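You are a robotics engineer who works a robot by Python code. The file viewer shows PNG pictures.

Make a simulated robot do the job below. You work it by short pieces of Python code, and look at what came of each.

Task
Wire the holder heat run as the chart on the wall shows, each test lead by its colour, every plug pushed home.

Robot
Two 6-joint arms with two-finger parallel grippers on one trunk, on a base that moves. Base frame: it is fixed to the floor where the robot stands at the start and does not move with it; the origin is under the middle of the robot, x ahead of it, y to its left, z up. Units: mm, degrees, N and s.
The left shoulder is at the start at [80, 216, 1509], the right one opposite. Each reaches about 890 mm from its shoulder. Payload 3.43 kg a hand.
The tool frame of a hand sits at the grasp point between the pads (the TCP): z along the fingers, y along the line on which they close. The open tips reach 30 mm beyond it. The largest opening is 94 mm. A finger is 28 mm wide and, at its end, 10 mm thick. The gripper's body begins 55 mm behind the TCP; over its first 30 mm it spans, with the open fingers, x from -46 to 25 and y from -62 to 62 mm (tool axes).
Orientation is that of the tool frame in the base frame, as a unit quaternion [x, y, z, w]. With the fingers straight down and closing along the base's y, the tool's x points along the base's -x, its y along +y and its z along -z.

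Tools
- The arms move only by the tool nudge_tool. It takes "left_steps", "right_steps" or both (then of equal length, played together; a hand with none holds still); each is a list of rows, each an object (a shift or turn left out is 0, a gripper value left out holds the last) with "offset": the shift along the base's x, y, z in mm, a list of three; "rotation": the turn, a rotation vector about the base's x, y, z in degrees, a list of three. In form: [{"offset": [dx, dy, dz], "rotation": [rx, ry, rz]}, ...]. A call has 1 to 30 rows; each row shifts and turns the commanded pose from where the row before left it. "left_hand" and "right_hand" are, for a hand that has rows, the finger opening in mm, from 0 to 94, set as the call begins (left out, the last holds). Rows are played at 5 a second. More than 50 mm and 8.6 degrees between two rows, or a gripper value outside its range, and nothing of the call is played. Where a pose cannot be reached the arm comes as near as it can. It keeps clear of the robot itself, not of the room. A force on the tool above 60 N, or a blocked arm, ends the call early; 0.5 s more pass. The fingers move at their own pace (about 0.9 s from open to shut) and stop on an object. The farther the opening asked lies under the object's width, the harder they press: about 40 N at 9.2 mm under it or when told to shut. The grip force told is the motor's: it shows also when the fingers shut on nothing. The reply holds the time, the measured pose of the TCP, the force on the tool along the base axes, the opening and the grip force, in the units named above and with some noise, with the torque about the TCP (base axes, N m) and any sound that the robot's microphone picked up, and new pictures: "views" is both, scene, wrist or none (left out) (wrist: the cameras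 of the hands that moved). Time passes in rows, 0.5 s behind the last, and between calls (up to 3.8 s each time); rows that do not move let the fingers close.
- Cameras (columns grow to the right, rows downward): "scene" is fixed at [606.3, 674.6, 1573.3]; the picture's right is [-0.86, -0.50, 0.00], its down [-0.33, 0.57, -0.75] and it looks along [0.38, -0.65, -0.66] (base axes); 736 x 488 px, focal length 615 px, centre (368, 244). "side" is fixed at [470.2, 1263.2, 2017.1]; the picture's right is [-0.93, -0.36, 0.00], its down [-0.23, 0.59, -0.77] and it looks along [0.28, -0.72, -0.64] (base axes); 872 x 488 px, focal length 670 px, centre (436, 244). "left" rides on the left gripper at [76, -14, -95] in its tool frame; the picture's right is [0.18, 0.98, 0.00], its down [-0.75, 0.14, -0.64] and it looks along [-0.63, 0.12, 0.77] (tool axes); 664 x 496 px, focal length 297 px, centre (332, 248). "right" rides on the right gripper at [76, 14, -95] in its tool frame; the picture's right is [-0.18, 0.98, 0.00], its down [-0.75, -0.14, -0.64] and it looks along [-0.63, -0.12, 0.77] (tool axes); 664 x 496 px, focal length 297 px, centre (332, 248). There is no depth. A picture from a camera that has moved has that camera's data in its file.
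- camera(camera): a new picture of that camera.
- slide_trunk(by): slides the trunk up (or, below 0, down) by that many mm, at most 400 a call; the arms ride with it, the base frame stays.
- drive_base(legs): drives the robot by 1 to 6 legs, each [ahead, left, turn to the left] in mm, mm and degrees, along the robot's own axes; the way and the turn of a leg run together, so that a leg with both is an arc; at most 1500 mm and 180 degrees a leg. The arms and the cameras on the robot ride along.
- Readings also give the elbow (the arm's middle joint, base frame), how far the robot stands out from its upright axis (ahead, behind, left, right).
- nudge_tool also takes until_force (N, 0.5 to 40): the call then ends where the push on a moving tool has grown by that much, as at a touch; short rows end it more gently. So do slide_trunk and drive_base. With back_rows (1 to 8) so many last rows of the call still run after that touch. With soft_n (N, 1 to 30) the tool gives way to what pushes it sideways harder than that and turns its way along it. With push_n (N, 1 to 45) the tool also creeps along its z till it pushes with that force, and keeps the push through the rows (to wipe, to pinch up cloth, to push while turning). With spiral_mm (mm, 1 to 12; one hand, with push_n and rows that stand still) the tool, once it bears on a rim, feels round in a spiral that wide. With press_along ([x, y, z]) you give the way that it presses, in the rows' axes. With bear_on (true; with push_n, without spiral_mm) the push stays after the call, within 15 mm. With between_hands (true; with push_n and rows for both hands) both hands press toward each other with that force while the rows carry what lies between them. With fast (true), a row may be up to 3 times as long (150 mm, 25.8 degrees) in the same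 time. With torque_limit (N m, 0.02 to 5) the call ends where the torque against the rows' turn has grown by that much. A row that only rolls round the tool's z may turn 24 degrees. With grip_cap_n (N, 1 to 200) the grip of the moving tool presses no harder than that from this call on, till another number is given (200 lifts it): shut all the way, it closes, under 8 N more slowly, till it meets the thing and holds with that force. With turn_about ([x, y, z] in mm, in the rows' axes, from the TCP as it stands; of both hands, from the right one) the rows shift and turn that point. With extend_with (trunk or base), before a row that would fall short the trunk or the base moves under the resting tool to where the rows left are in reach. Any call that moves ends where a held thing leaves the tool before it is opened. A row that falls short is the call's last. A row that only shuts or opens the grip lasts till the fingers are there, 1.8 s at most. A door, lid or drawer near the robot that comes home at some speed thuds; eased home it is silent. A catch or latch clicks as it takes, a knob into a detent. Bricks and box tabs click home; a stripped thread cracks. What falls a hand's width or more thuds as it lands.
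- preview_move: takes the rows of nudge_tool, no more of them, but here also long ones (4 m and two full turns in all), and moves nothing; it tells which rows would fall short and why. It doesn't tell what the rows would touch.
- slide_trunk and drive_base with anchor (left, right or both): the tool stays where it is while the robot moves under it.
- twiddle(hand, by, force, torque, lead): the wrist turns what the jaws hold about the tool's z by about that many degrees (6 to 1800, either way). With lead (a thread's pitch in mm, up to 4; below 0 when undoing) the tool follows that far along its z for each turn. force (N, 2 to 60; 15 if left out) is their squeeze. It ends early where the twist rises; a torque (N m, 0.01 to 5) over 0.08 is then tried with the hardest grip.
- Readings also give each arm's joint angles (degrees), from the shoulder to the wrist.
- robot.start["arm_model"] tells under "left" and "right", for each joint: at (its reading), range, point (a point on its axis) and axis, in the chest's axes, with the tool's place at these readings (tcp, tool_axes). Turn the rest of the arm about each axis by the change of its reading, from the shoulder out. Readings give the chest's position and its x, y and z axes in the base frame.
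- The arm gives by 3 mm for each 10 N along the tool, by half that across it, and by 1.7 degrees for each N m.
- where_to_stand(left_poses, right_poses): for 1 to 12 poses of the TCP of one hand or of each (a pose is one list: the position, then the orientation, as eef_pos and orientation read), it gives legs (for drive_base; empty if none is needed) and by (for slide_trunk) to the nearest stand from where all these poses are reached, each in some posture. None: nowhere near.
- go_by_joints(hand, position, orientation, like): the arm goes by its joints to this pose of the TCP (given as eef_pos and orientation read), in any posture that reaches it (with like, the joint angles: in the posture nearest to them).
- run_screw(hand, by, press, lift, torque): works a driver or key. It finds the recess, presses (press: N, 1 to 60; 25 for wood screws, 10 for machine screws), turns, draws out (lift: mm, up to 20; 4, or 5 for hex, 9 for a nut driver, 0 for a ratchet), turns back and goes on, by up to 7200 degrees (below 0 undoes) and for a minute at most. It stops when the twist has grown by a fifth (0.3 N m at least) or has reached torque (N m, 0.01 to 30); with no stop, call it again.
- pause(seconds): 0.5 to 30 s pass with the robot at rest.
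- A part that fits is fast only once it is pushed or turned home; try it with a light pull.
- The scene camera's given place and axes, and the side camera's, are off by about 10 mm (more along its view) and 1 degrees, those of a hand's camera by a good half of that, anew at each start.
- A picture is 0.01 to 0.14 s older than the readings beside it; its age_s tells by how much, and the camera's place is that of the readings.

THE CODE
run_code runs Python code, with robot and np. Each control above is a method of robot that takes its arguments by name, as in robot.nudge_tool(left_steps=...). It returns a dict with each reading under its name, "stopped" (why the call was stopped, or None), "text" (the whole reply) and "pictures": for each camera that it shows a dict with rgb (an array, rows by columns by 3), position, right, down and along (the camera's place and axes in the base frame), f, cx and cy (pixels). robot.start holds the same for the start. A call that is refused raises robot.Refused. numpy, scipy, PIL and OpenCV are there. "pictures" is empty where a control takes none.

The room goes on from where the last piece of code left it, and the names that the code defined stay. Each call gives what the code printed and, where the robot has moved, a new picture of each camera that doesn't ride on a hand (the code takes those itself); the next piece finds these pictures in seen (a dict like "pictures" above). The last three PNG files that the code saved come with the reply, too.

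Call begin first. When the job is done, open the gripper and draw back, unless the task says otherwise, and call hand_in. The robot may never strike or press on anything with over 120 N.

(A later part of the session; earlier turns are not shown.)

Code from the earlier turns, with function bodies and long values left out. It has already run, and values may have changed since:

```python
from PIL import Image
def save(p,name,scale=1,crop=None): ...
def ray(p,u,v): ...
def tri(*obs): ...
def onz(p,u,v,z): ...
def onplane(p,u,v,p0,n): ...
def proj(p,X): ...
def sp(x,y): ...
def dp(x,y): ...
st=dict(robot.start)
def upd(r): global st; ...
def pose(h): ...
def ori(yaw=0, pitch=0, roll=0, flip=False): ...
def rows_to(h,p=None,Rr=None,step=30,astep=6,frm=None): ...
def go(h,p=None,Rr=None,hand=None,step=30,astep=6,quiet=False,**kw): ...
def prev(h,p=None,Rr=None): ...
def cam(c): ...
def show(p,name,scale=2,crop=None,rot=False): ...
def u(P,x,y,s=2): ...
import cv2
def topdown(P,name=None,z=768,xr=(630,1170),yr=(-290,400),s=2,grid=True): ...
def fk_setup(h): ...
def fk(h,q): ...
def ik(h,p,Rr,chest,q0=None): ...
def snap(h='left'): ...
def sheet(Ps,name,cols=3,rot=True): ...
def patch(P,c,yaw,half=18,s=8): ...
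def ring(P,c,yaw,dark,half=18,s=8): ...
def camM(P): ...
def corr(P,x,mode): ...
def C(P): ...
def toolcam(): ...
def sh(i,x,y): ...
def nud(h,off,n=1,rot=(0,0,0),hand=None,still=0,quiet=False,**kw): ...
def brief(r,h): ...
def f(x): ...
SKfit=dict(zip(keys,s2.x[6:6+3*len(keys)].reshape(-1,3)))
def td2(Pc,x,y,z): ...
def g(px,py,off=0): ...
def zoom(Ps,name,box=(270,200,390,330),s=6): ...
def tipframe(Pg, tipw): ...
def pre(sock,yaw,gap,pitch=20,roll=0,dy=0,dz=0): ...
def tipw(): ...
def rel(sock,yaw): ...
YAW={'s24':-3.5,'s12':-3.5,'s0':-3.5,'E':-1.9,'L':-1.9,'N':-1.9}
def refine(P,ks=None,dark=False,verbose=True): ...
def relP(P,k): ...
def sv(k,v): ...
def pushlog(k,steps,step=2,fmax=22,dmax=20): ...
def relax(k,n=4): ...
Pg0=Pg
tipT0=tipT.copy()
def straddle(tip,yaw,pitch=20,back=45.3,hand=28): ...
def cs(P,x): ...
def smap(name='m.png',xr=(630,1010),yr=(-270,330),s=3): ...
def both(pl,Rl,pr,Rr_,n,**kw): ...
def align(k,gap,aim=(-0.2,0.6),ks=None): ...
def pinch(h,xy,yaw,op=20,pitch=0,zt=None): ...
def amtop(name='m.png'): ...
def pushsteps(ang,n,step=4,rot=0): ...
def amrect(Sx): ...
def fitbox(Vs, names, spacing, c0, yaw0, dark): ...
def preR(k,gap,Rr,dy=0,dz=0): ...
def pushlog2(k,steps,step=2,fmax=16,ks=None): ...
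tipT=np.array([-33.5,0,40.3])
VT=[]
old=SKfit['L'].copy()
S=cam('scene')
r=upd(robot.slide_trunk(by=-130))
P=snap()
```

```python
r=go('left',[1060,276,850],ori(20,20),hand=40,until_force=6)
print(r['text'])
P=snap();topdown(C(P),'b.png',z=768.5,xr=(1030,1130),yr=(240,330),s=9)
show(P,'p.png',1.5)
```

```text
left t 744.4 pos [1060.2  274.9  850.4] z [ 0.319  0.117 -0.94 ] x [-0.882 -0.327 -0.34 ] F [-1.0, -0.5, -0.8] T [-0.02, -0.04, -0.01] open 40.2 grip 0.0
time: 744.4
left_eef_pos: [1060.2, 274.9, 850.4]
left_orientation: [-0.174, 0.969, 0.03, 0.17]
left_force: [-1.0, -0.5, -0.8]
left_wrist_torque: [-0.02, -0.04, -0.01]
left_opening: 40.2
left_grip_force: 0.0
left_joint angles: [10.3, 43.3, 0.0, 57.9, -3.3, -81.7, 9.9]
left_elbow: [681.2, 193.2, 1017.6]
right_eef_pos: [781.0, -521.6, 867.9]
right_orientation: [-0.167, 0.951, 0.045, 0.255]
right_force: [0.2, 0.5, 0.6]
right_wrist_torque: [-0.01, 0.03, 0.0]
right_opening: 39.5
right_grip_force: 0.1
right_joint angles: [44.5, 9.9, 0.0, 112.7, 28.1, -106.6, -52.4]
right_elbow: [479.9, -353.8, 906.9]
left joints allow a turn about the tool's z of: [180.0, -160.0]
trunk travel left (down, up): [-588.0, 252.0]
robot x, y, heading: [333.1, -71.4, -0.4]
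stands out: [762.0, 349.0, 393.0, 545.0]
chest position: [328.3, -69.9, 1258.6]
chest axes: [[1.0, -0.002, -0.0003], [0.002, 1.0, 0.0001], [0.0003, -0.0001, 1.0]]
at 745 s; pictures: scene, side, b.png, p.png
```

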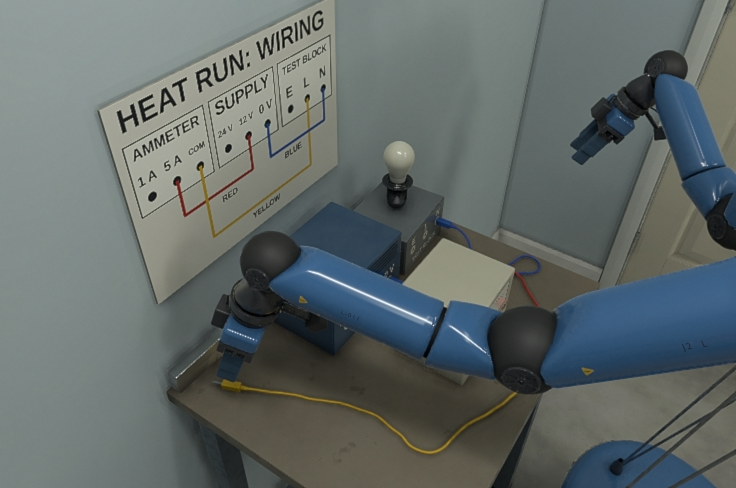

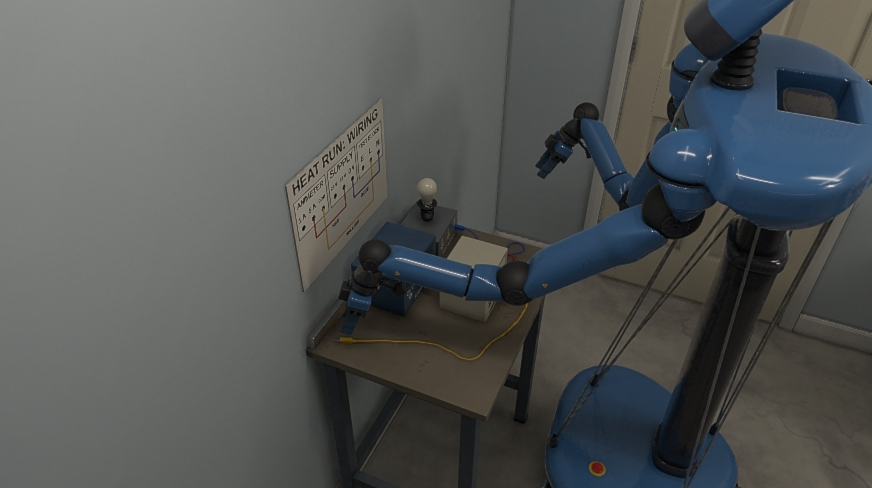

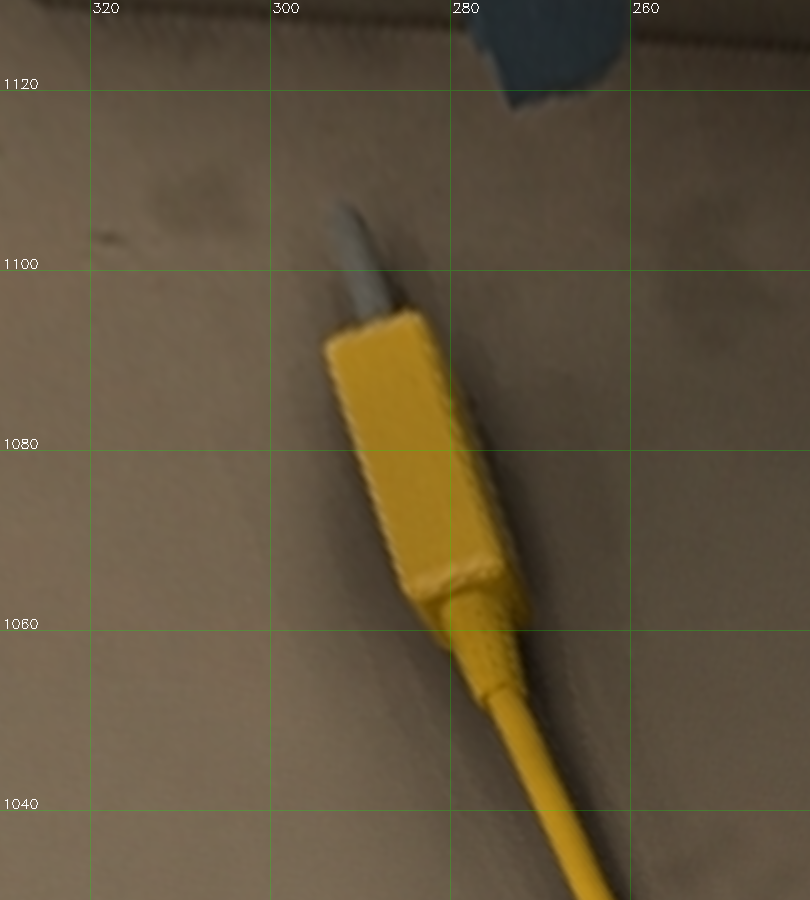

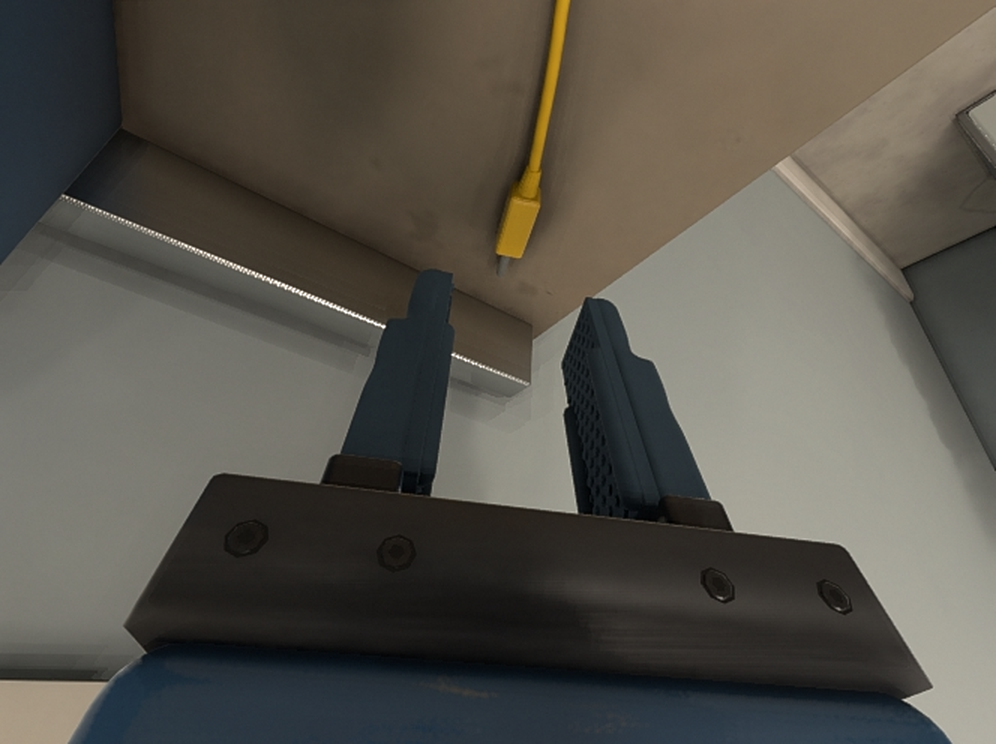

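```python
Ps=straddle([1107.4,292.0],17.5,pitch=20,back=45.8)
print(st['left_eef_pos'],st['left_mean force'])
topdown(C(Ps),'b.png',z=768.5,xr=(1030,1130),yr=(240,330),s=9)
show(Ps,'p.png',1.5)
```

```text
left t 750.0 pos [1065.2  278.6  792.6] z [ 0.322  0.099 -0.942] x [-0.898 -0.282 -0.337] F [-0.2, 0.3, 0.7] T [0.04, 0.01, 0.01] open 28.2 grip 0.1
   > stopped in row 9 (left hand): the force on the tool changed by as much as was asked; the commanded pose now lies on the row's line, as far along as the tool got
[1065.2, 278.6, 792.6] [-0.43, -0.13, 0.78]
at 750 s; pictures: scene, side, b.png, p.png
```

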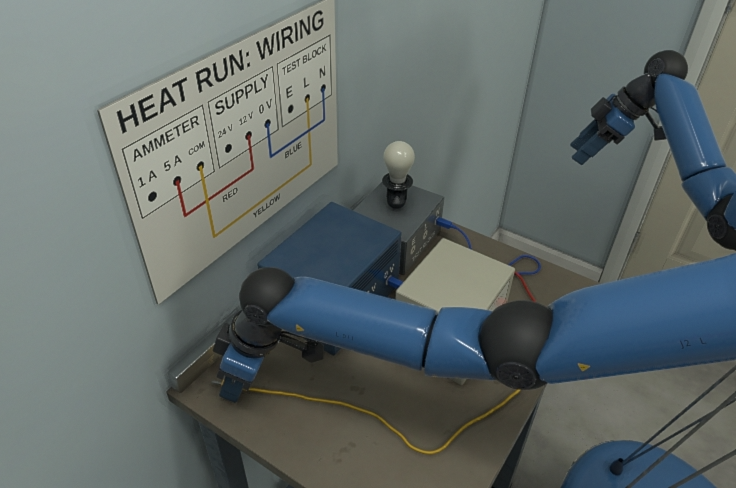

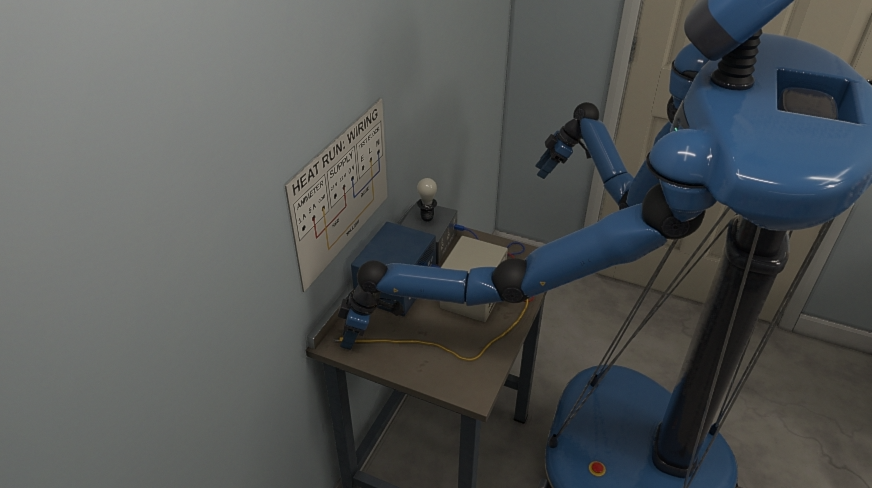

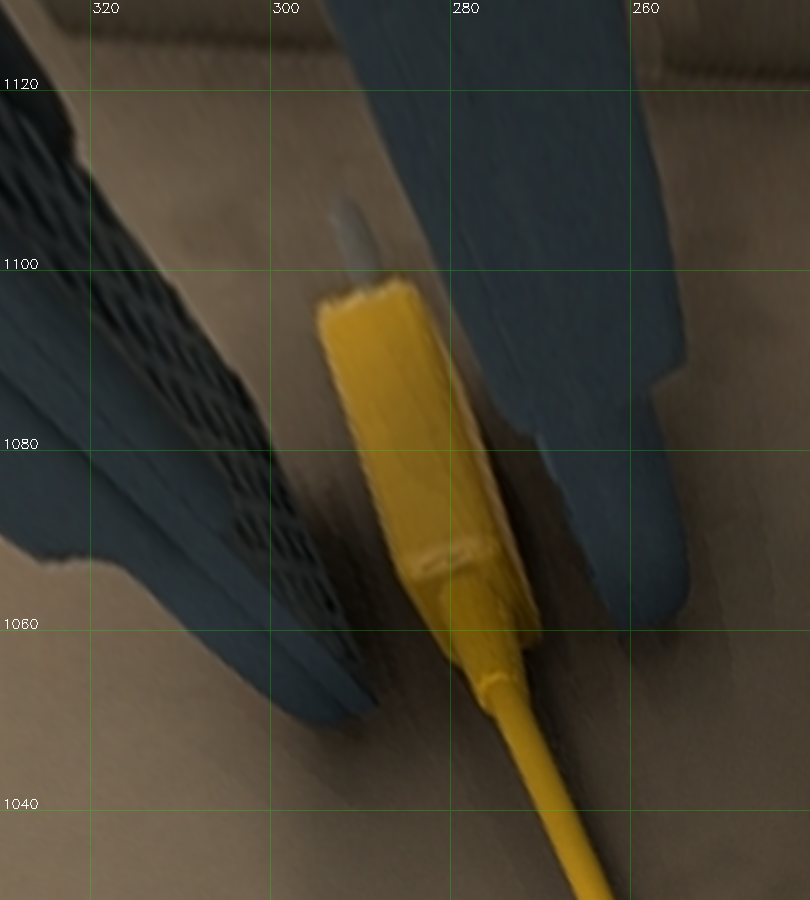

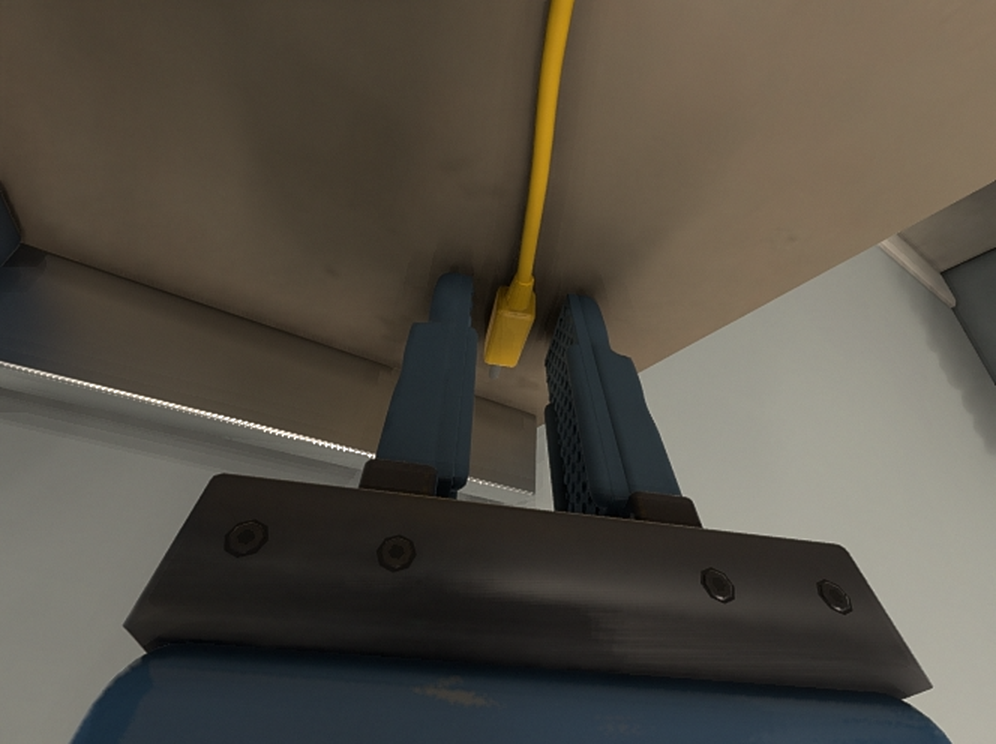

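```python
nud('left',[-0.8,-0.2,0.5])
nud('left',[0,0,0],hand=0,still=3)
Pg=snap()
nud('left',[-8,-3,40],n=5,until_force=6)
P=snap()
zoom([Pg0,Pg,P],'z1.png',box=(290,230,360,320),s=8)
print(tipT0,tipT)
```

```text
left t 750.9 pos [1063.7  278.4  793.3] z [ 0.32   0.099 -0.942] x [-0.899 -0.282 -0.335] F [0.0, -0.1, 0.4] T [0.03, 0.01, -0.04] open 28.2 grip 0.1
left t 752.3 pos [1063.8  278.3  793. ] z [ 0.32   0.099 -0.942] x [-0.899 -0.282 -0.335] F [-0.6, 0.3, 0.6] T [-0.03, -0.02, -0.04] open 10.5 grip 39.6
   > left_mean force: [0.1, 0.02, -0.09]
   > right_mean force: [0.17, -0.14, 0.18]
left t 754.9 pos [1055.4  276.   832.4] z [ 0.32   0.099 -0.942] x [-0.899 -0.282 -0.335] F [0.2, -0.7, 0.0] T [0.0, 0.03, 0.03] open 10.5 grip 40.1
[-33.96313836   0.          38.79555673] [-33.5   0.   40.3]
at 755 s; pictures: scene, side, z1.png
```

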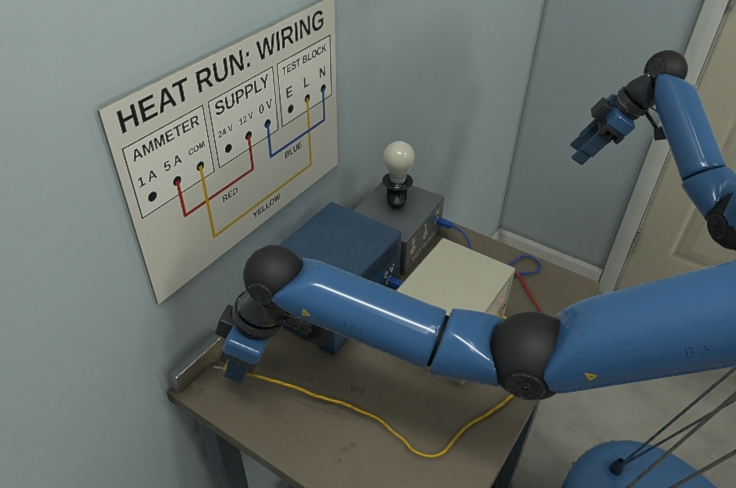

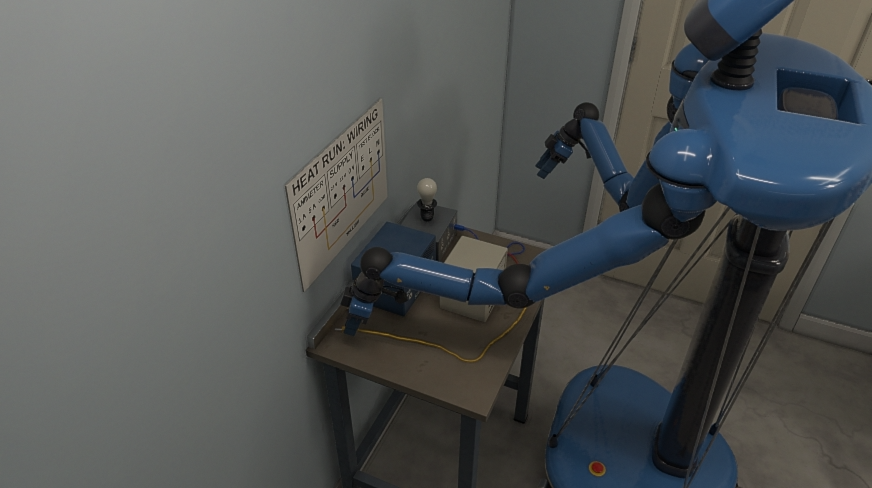

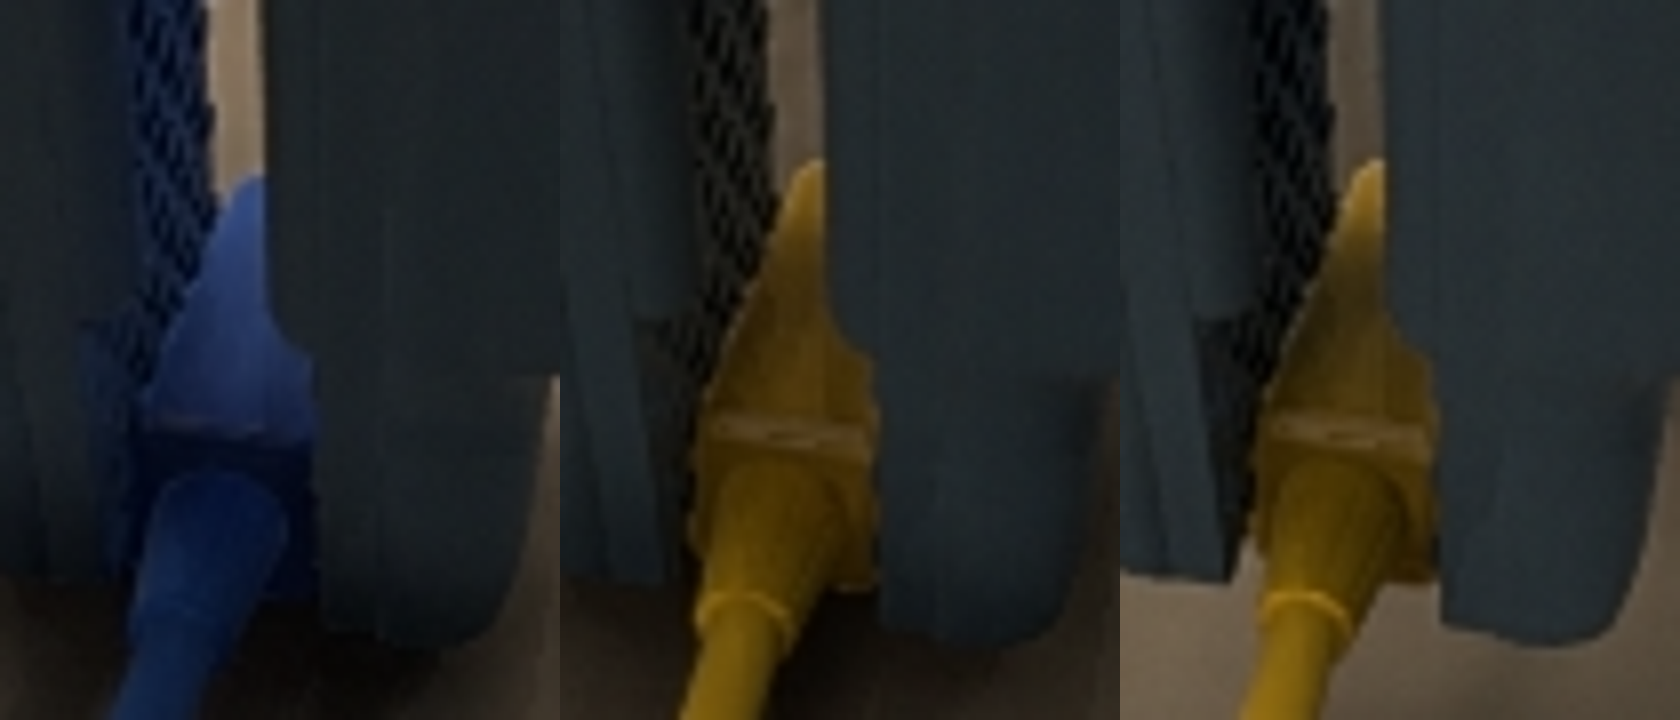

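```python
tipT=tipT0+1.2*np.array([-0.94,0,0.34])
r=go('left',[950,240,865],ori(10,28),until_force=6)
r=upd(robot.slide_trunk(by=115)); brief(r,'left')
r=go('left',[800,130,1000],ori(0,36),until_force=6)
P=snap();show(P,'p.png',1.2)
```

```text
left t 760.6 pos [951.4 238.5 866.5] z [ 0.464  0.083 -0.882] x [-0.869 -0.15  -0.472] F [-0.3, -0.4, -0.4] T [-0.01, 0.01, 0.03] open 10.5 grip 39.6
left t 762.5 pos [951.7 238.7 980.1] z [ 0.464  0.083 -0.882] x [-0.869 -0.15  -0.472] F [-0.3, -0.3, 0.1] T [-0.01, 0.02, -0.02] open 10.5 grip 40.4
left t 770.6 pos [ 798.7  132.9 1000.6] z [ 0.588  0.005 -0.809] x [-0.809  0.004 -0.588] F [-0.3, 0.8, 0.0] T [0.01, 0.03, -0.03] open 10.5 grip 39.4
at 771 s; pictures: scene, side, p.png
```

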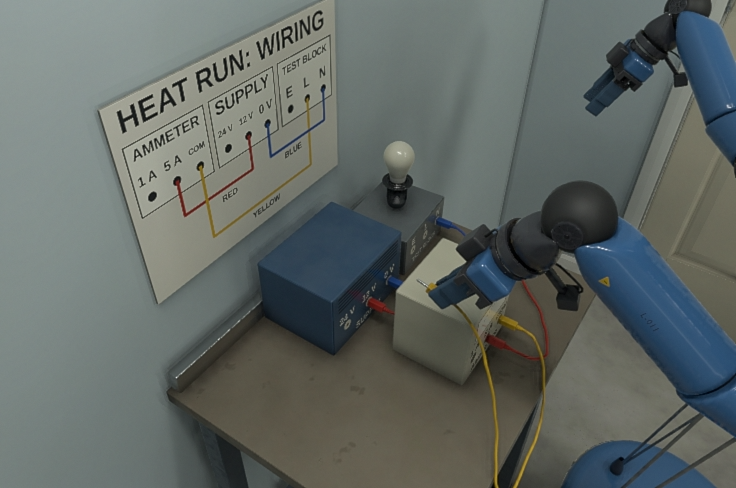

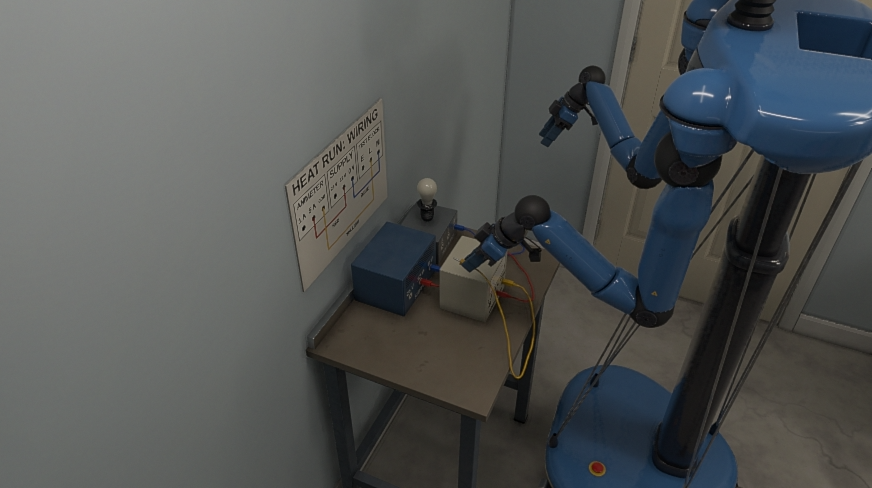

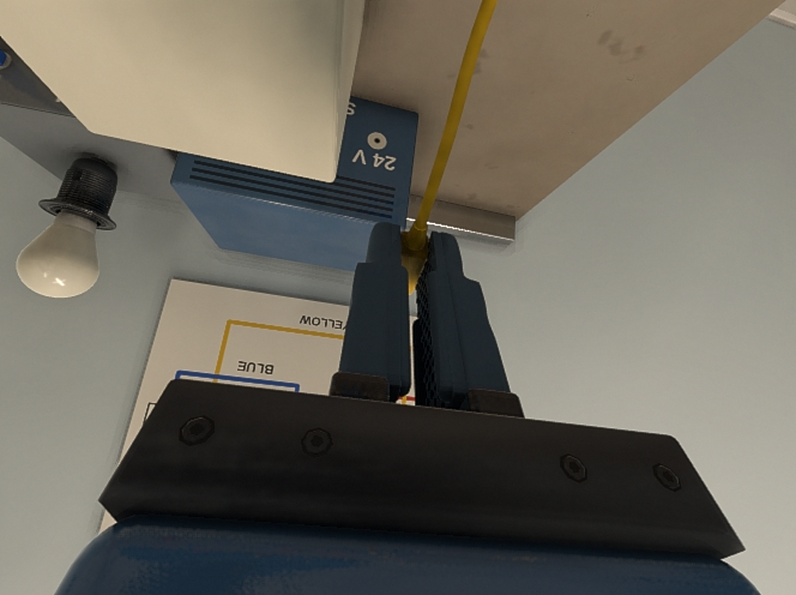

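```python
r=go('left',[745,20,1010],ori(0,40),until_force=6)
S1=cam('side')
r=go('left',[735,-170,990],ori(0,38),until_force=6)
S2=cam('side')
zoom([S1,S2],'z1.png',box=(400,180,620,420),s=4)
P=snap();show(P,'p.png',1.2)
```

```text
left t 776.5 pos [ 744.4   17.9 1009.9] z [ 0.645 -0.002 -0.765] x [-0.765 -0.005 -0.645] F [0.2, -0.4, 0.2] T [-0.03, -0.01, 0.02] open 10.5 grip 40.0
left t 784.2 pos [ 736.7 -164.2  991.4] z [ 0.618  0.003 -0.786] x [-0.786 -0.003 -0.618] F [0.7, -0.9, -1.1] T [0.01, 0.02, 0.01] open 10.5 grip 39.8
   > left hand out of reach, approached as far as the arm can: row 7 (row 7: the arm would meet the robot's body; short by 6.0 mm and 0.0 degrees)
at 785 s; pictures: scene, side, z1.png, p.png
```

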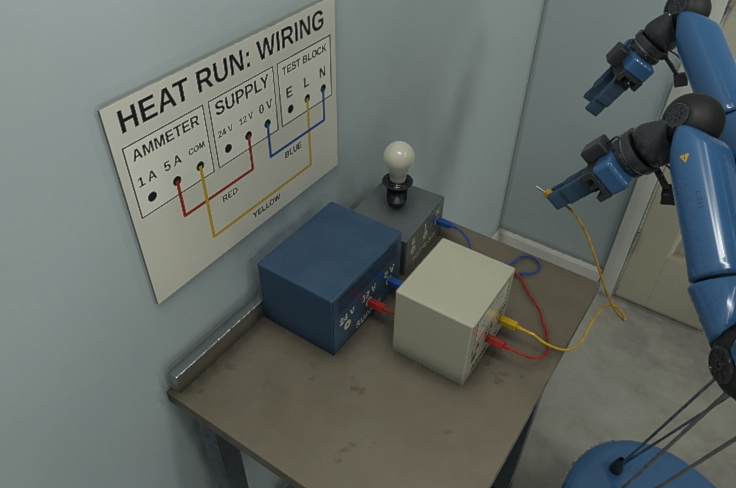

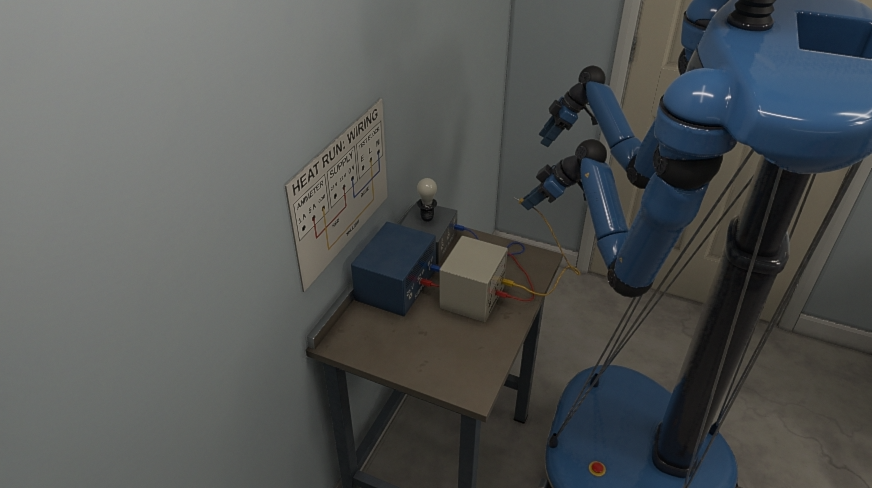

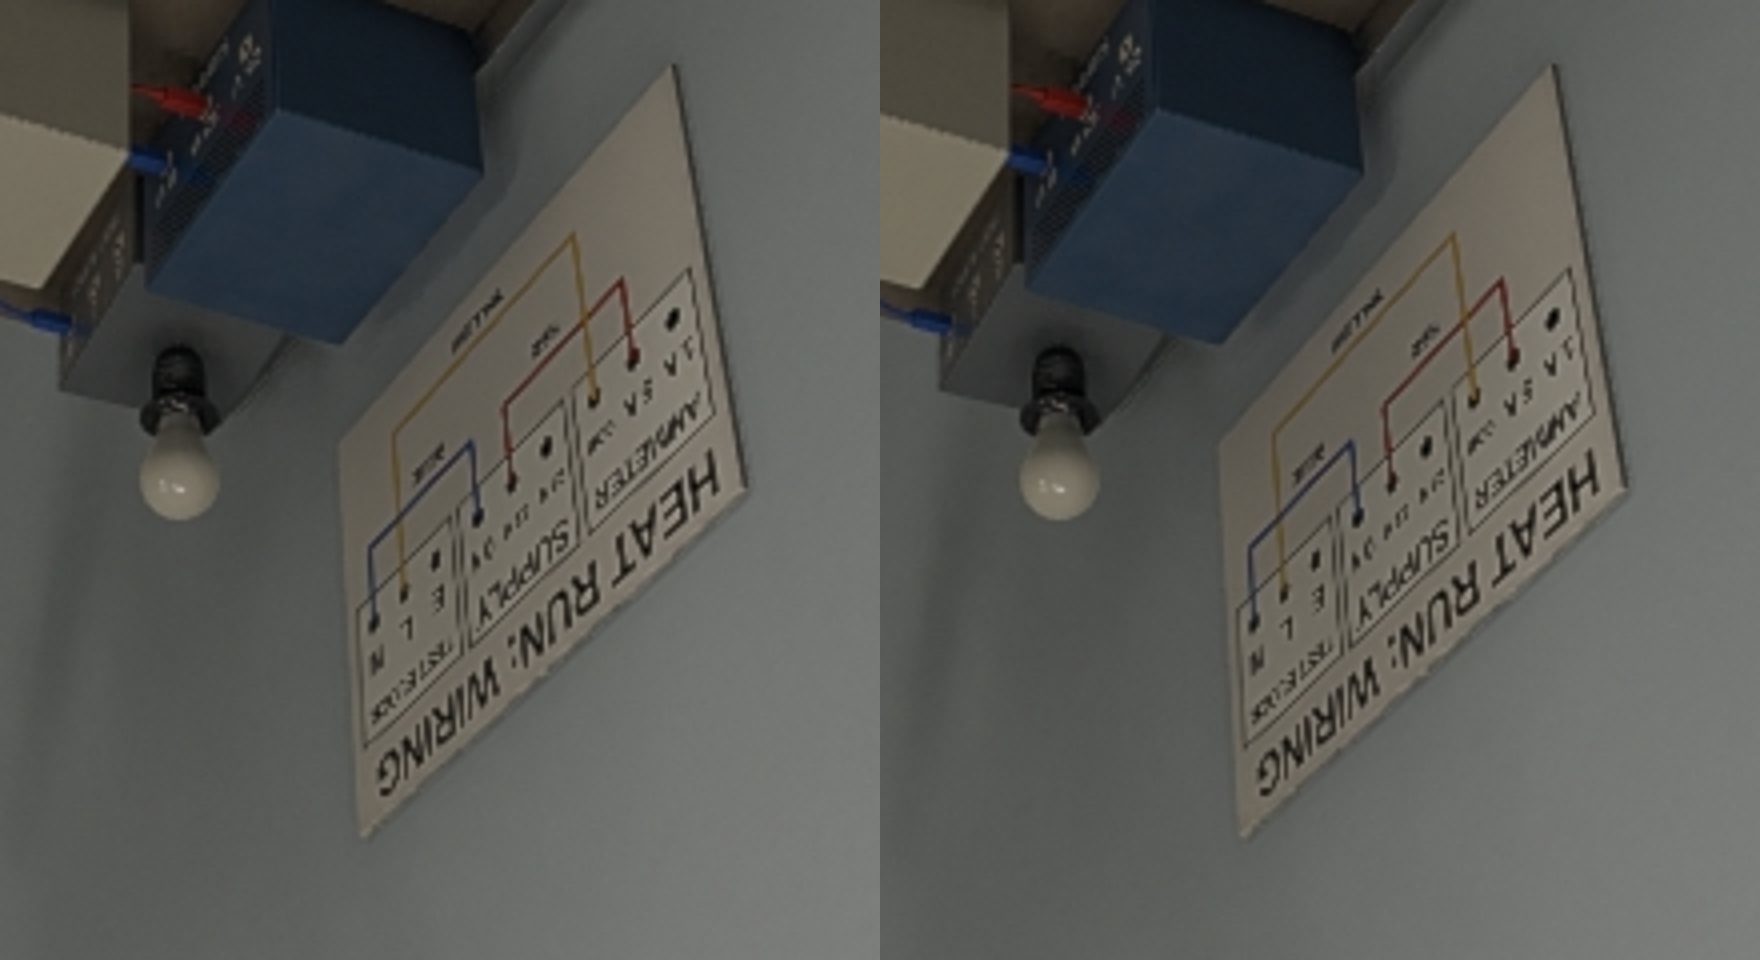

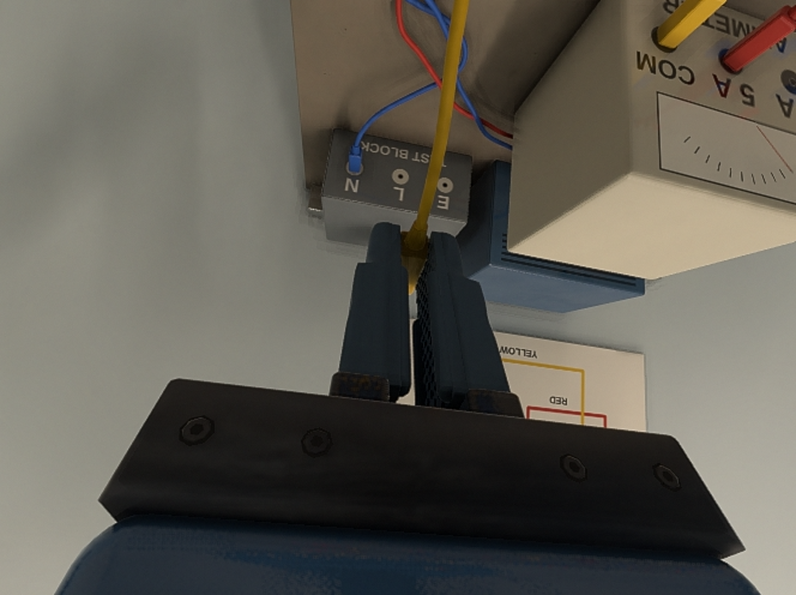

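```python
r=go('left',[820,-158,915],ori(0,28),until_force=5)
RI=ori(YAW['L'],20)
print(preR('L',45,RI,dz=.7))
r=go('left',preR('L',60,RI,dz=25),RI,step=10,until_force=4)
r=go('left',preR('L',45,RI,dz=.7),RI,step=8,until_force=4)
P=snap();print(relP(refine(P,['E','L']),'L'),relP(P,'L'))
show(P,'p.png',1.5)
zoom([Pg,P],'z1.png',box=(260,190,400,330),s=6)
```

```text
left t 789.8 pos [ 819.9 -159.2  914.8] z [ 0.466  0.001 -0.885] x [-0.885  0.006 -0.466] F [0.1, -0.9, -0.1] T [0.02, -0.03, 0.03] open 10.5 grip 40.2
[ 874.86709211 -153.5342788   832.2374168 ]
left t 793.2 pos [ 858.6 -153.5  858.3] z [ 0.344 -0.005 -0.939] x [-0.939 -0.005 -0.344] F [-0.2, 0.3, -0.1] T [-0.02, 0.01, 0.01] open 10.5 grip 40.1
left t 794.8 pos [ 875.4 -154.1  830.9] z [ 0.339  0.001 -0.941] x [-0.941  0.008 -0.339] F [-0.3, -0.4, 0.4] T [-0.01, 0.0, 0.02] open 10.5 grip 39.9
no rings
[-44.85  -0.39  -0.79] [-44.85  -0.39  -0.79]
at 795 s; pictures: scene, side, p.png, z1.png
```

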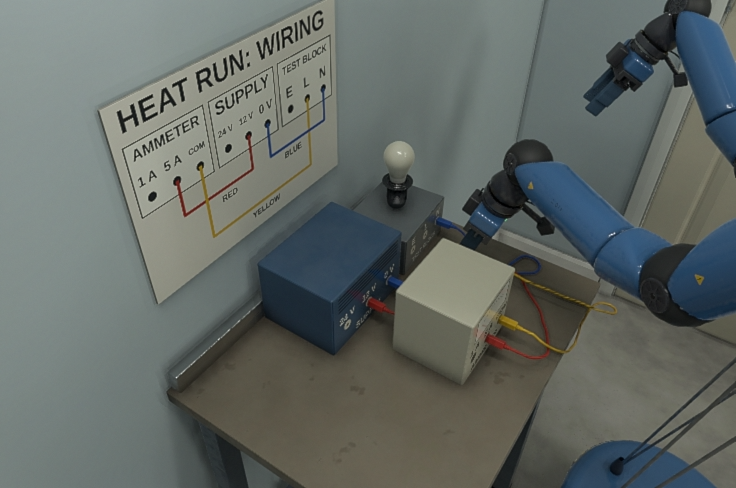

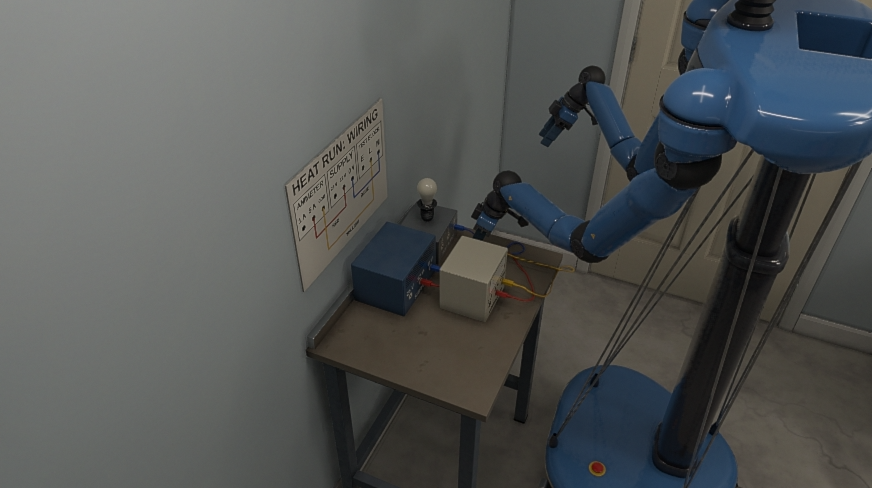

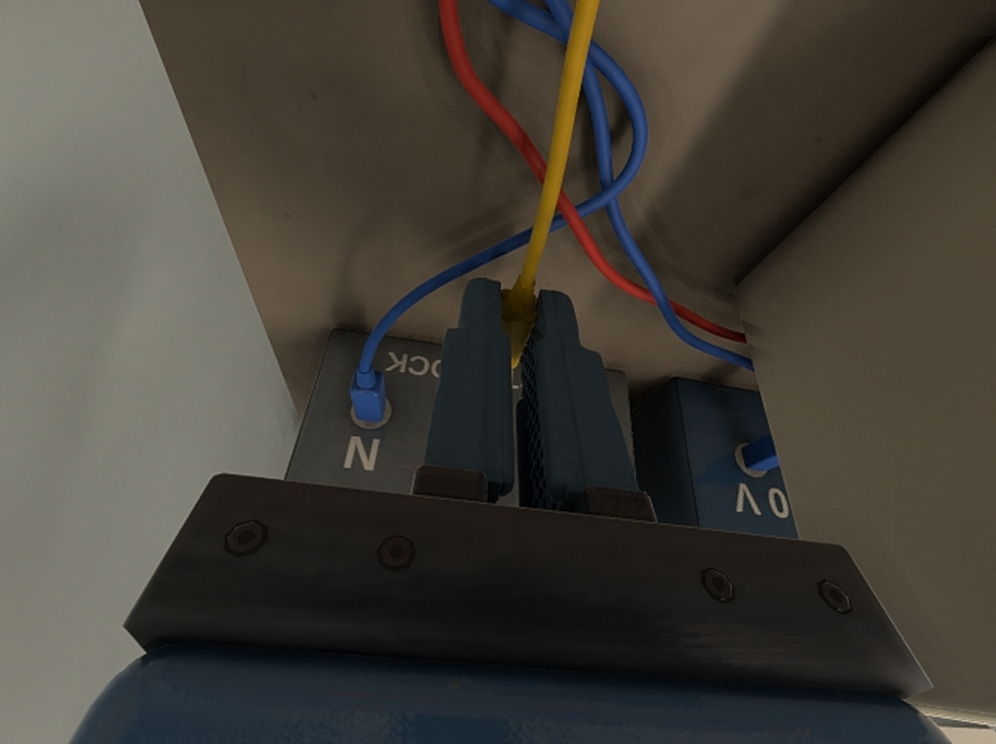

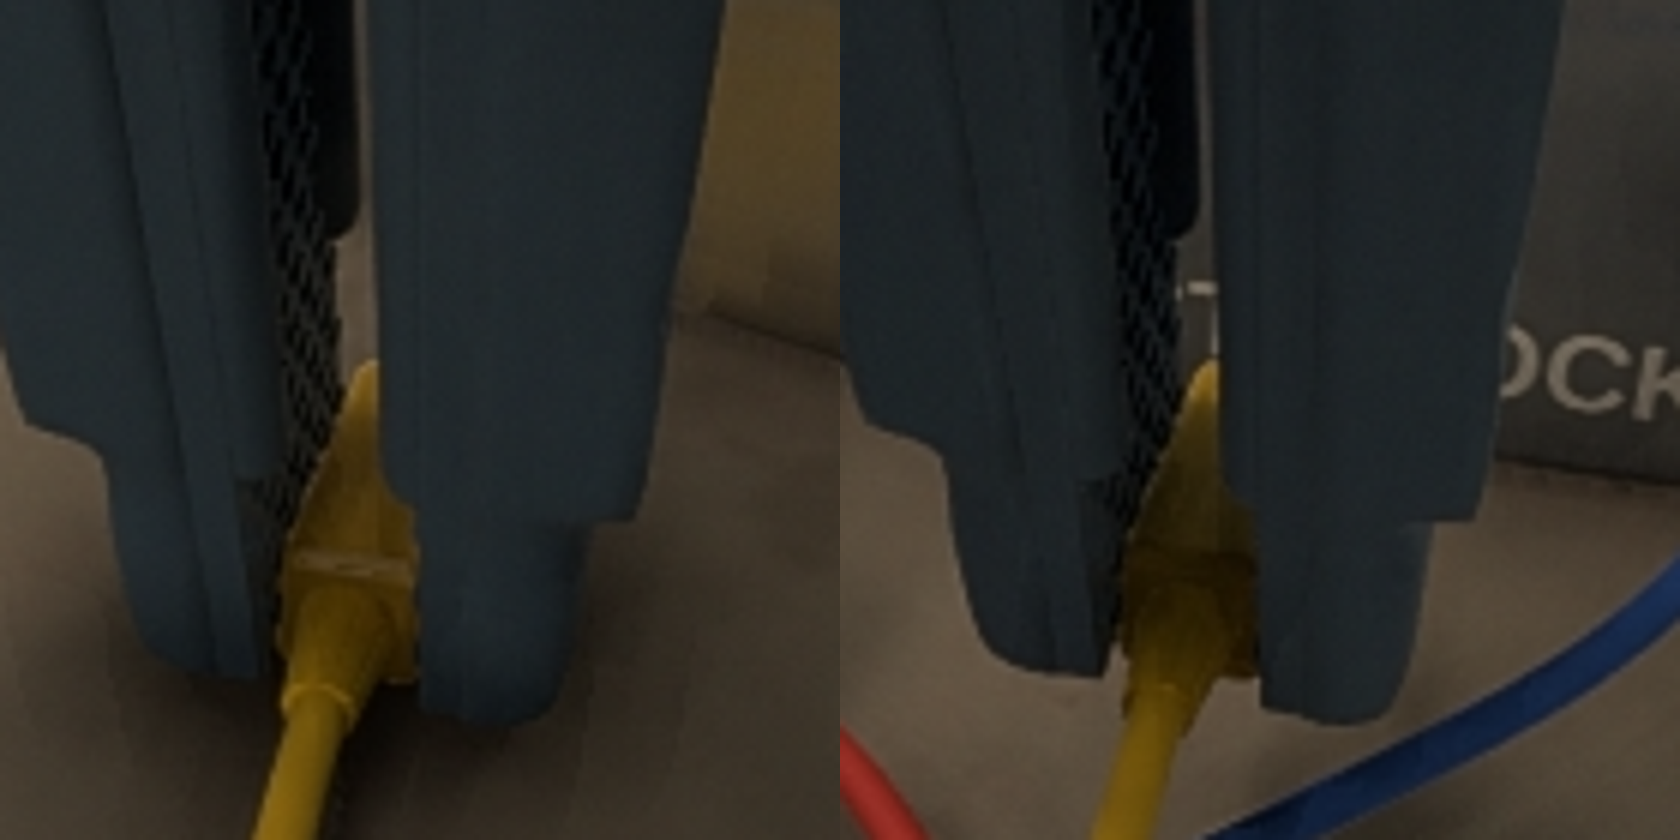

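```python
r=go('left',preR('L',20,RI,dz=.7),RI,step=8,until_force=4)
P,e=align('L',8,ks=['E'])
show(P,'p.png',1.5)
```

```text
left t 796.8 pos [ 901.9 -153.6  831.9] z [ 0.339  0.001 -0.941] x [-0.941  0.008 -0.339] F [0.8, -0.1, -0.1] T [0.02, -0.01, -0.01] open 10.5 grip 39.9
no rings
now [-18.25   0.15   0.31] raw [-18.25   0.15   0.31]
no rings
then [-8.56  0.89  0.39] raw [-8.56  0.89  0.39]
at 799 s; pictures: scene, side, p.png
```

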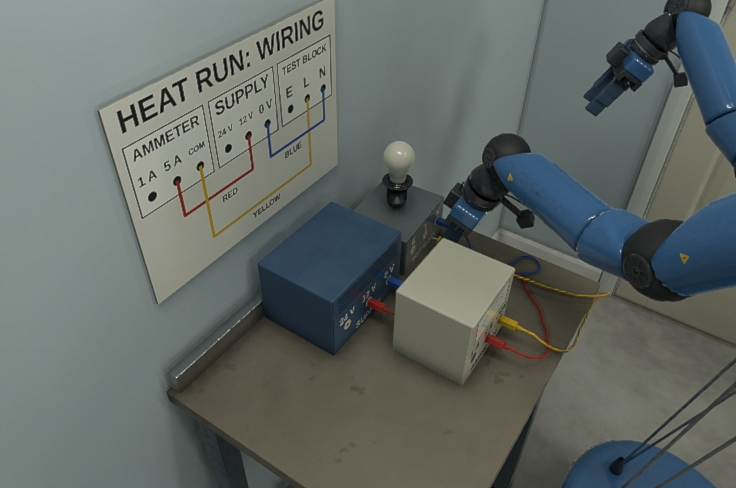

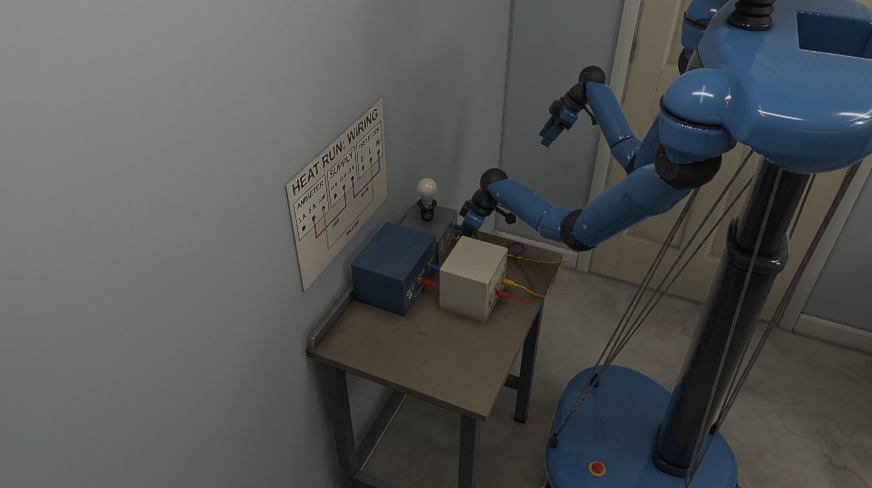

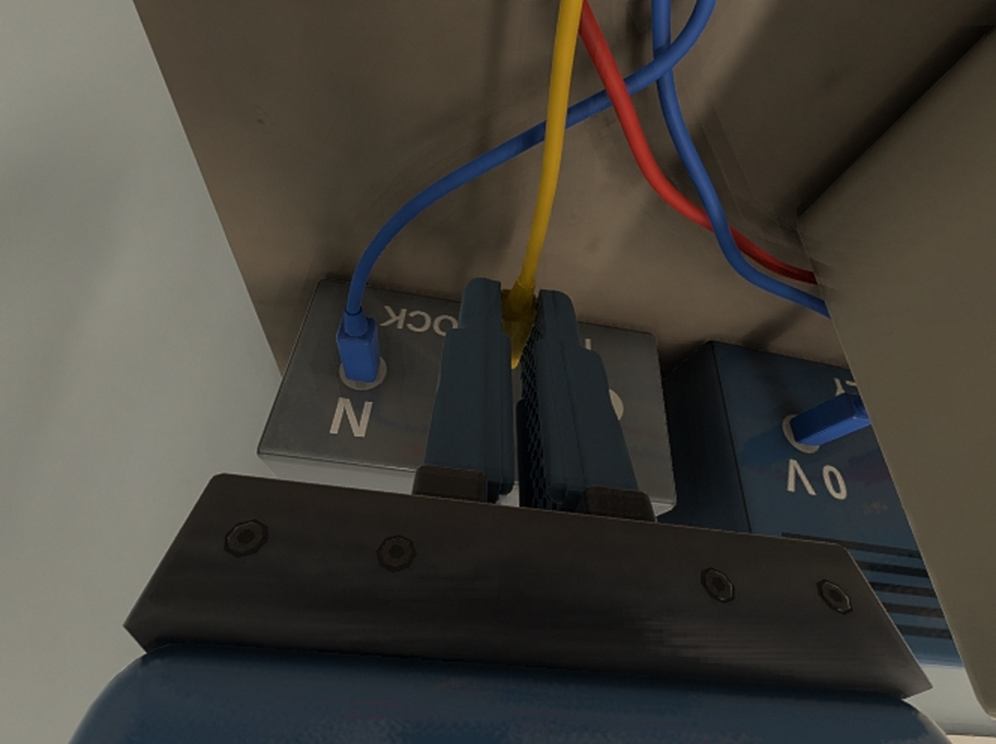

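```python
def overlay(P,ks,name,box,s=8,rad=(7.5,2)):
    Q=C(P)
    im=cv2.resize(P['rgb'],None,fx=s,fy=s,interpolation=cv2.INTER_CUBIC)
    for k in ks:
        for rr in rad:
            for a in np.radians(np.arange(0,360,12)):
                X=SKfit[k]+sv(k,[0,rr*np.cos(a),rr*np.sin(a)])-Q['position']
                z=X@Q['along'];u=Q['cx']+Q['f']*(X@Q['right'])/z;v=Q['cy']+Q['f']*(X@Q['down'])/z
                cv2.circle(im,(int(u*s),int(v*s)),2,(255,0,255),-1)
    x0,y0,x1,y1=box
    Image.fromarray(im[y0*s:y1*s,x0*s:x1*s]).save(name)
overlay(P,['E','L','N'],'z1.png',(230,190,460,300))
```

```text
at 799 s; pictures: z1.png
```

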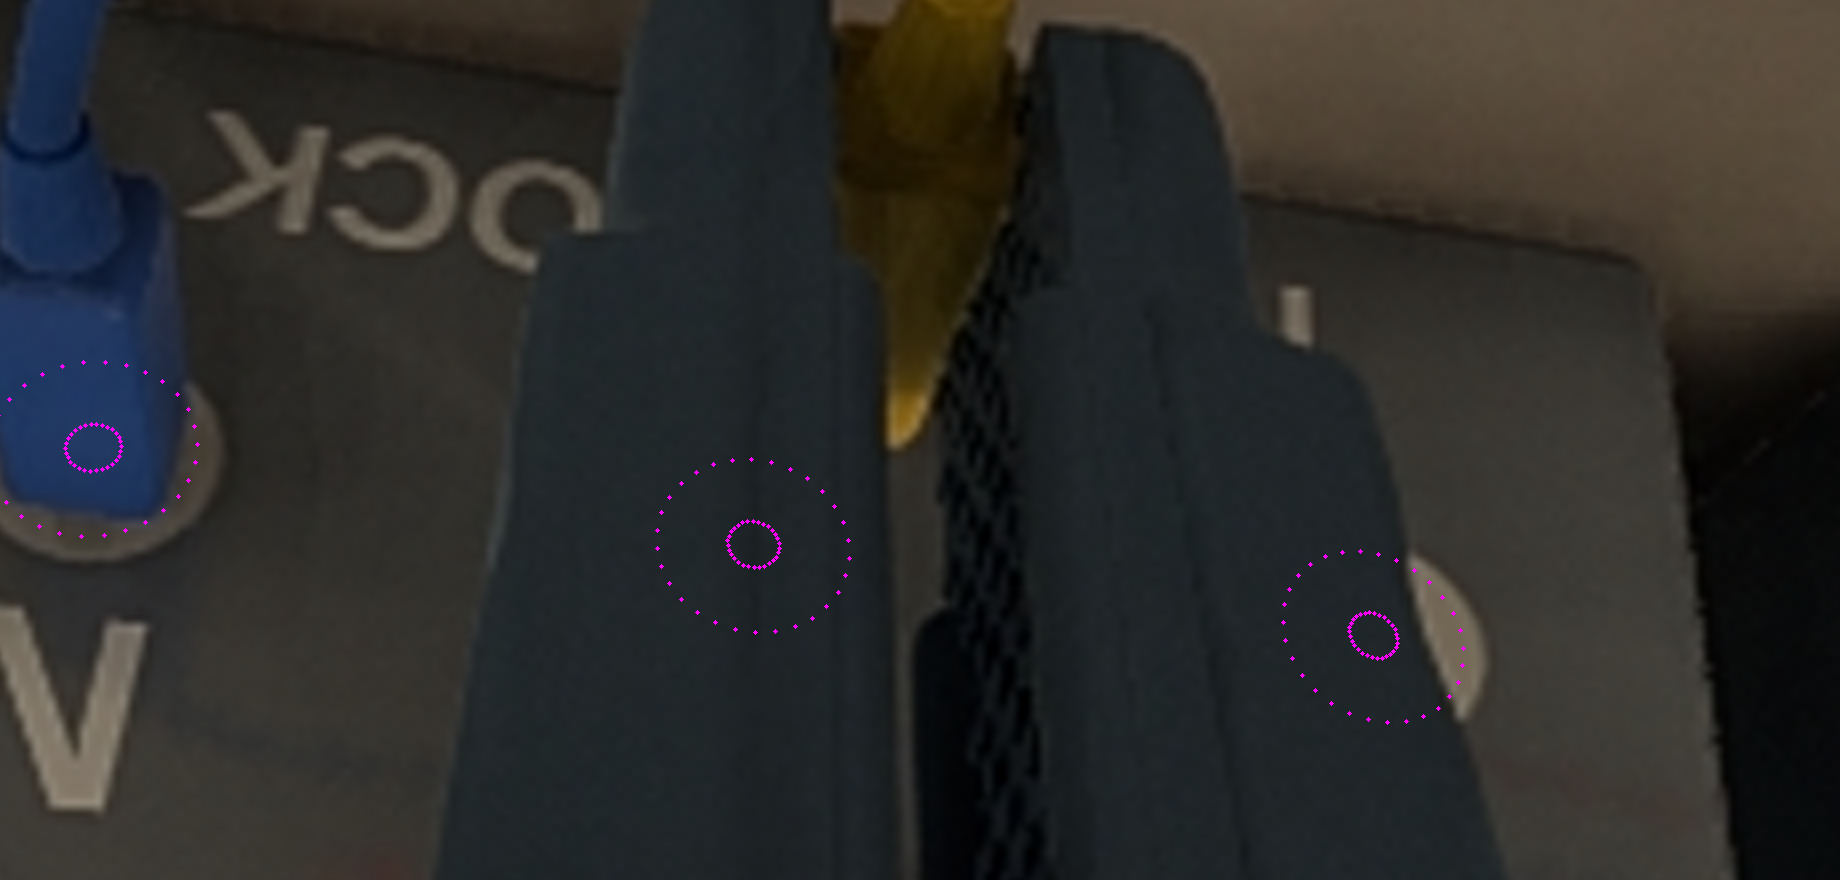

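```python
P,e=align('L',3.5,ks=['E'])
overlay(P,['E','L','N'],'z1.png',(210,190,440,300),rad=(9.2,2))
r=nud('left',sv('L',[9,0,0]),n=9,until_force=4)
P=snap();print(relP(P,'L'),st['left_mean force'])
overlay(P,['E','L','N'],'z2.png',(210,190,440,300),rad=(9.2,2))
```

```text
no rings
now [-8.71  0.91  0.2 ] raw [-8.71  0.91  0.2 ]
no rings
then [-2.74 -1.98  0.79] raw [-2.74 -1.98  0.79]
left t 802.6 pos [ 923.3 -153.2  831.6] z [ 0.337 -0.001 -0.941] x [-0.941  0.004 -0.337] F [-1.5, 1.0, -1.4] T [0.01, 0.14, 0.11] open 10.5 grip 40.2
[ 3.4   0.67 -0.08] [-1.5, 1.89, -2.6]
at 803 s; pictures: scene, side, z1.png, z2.png
```

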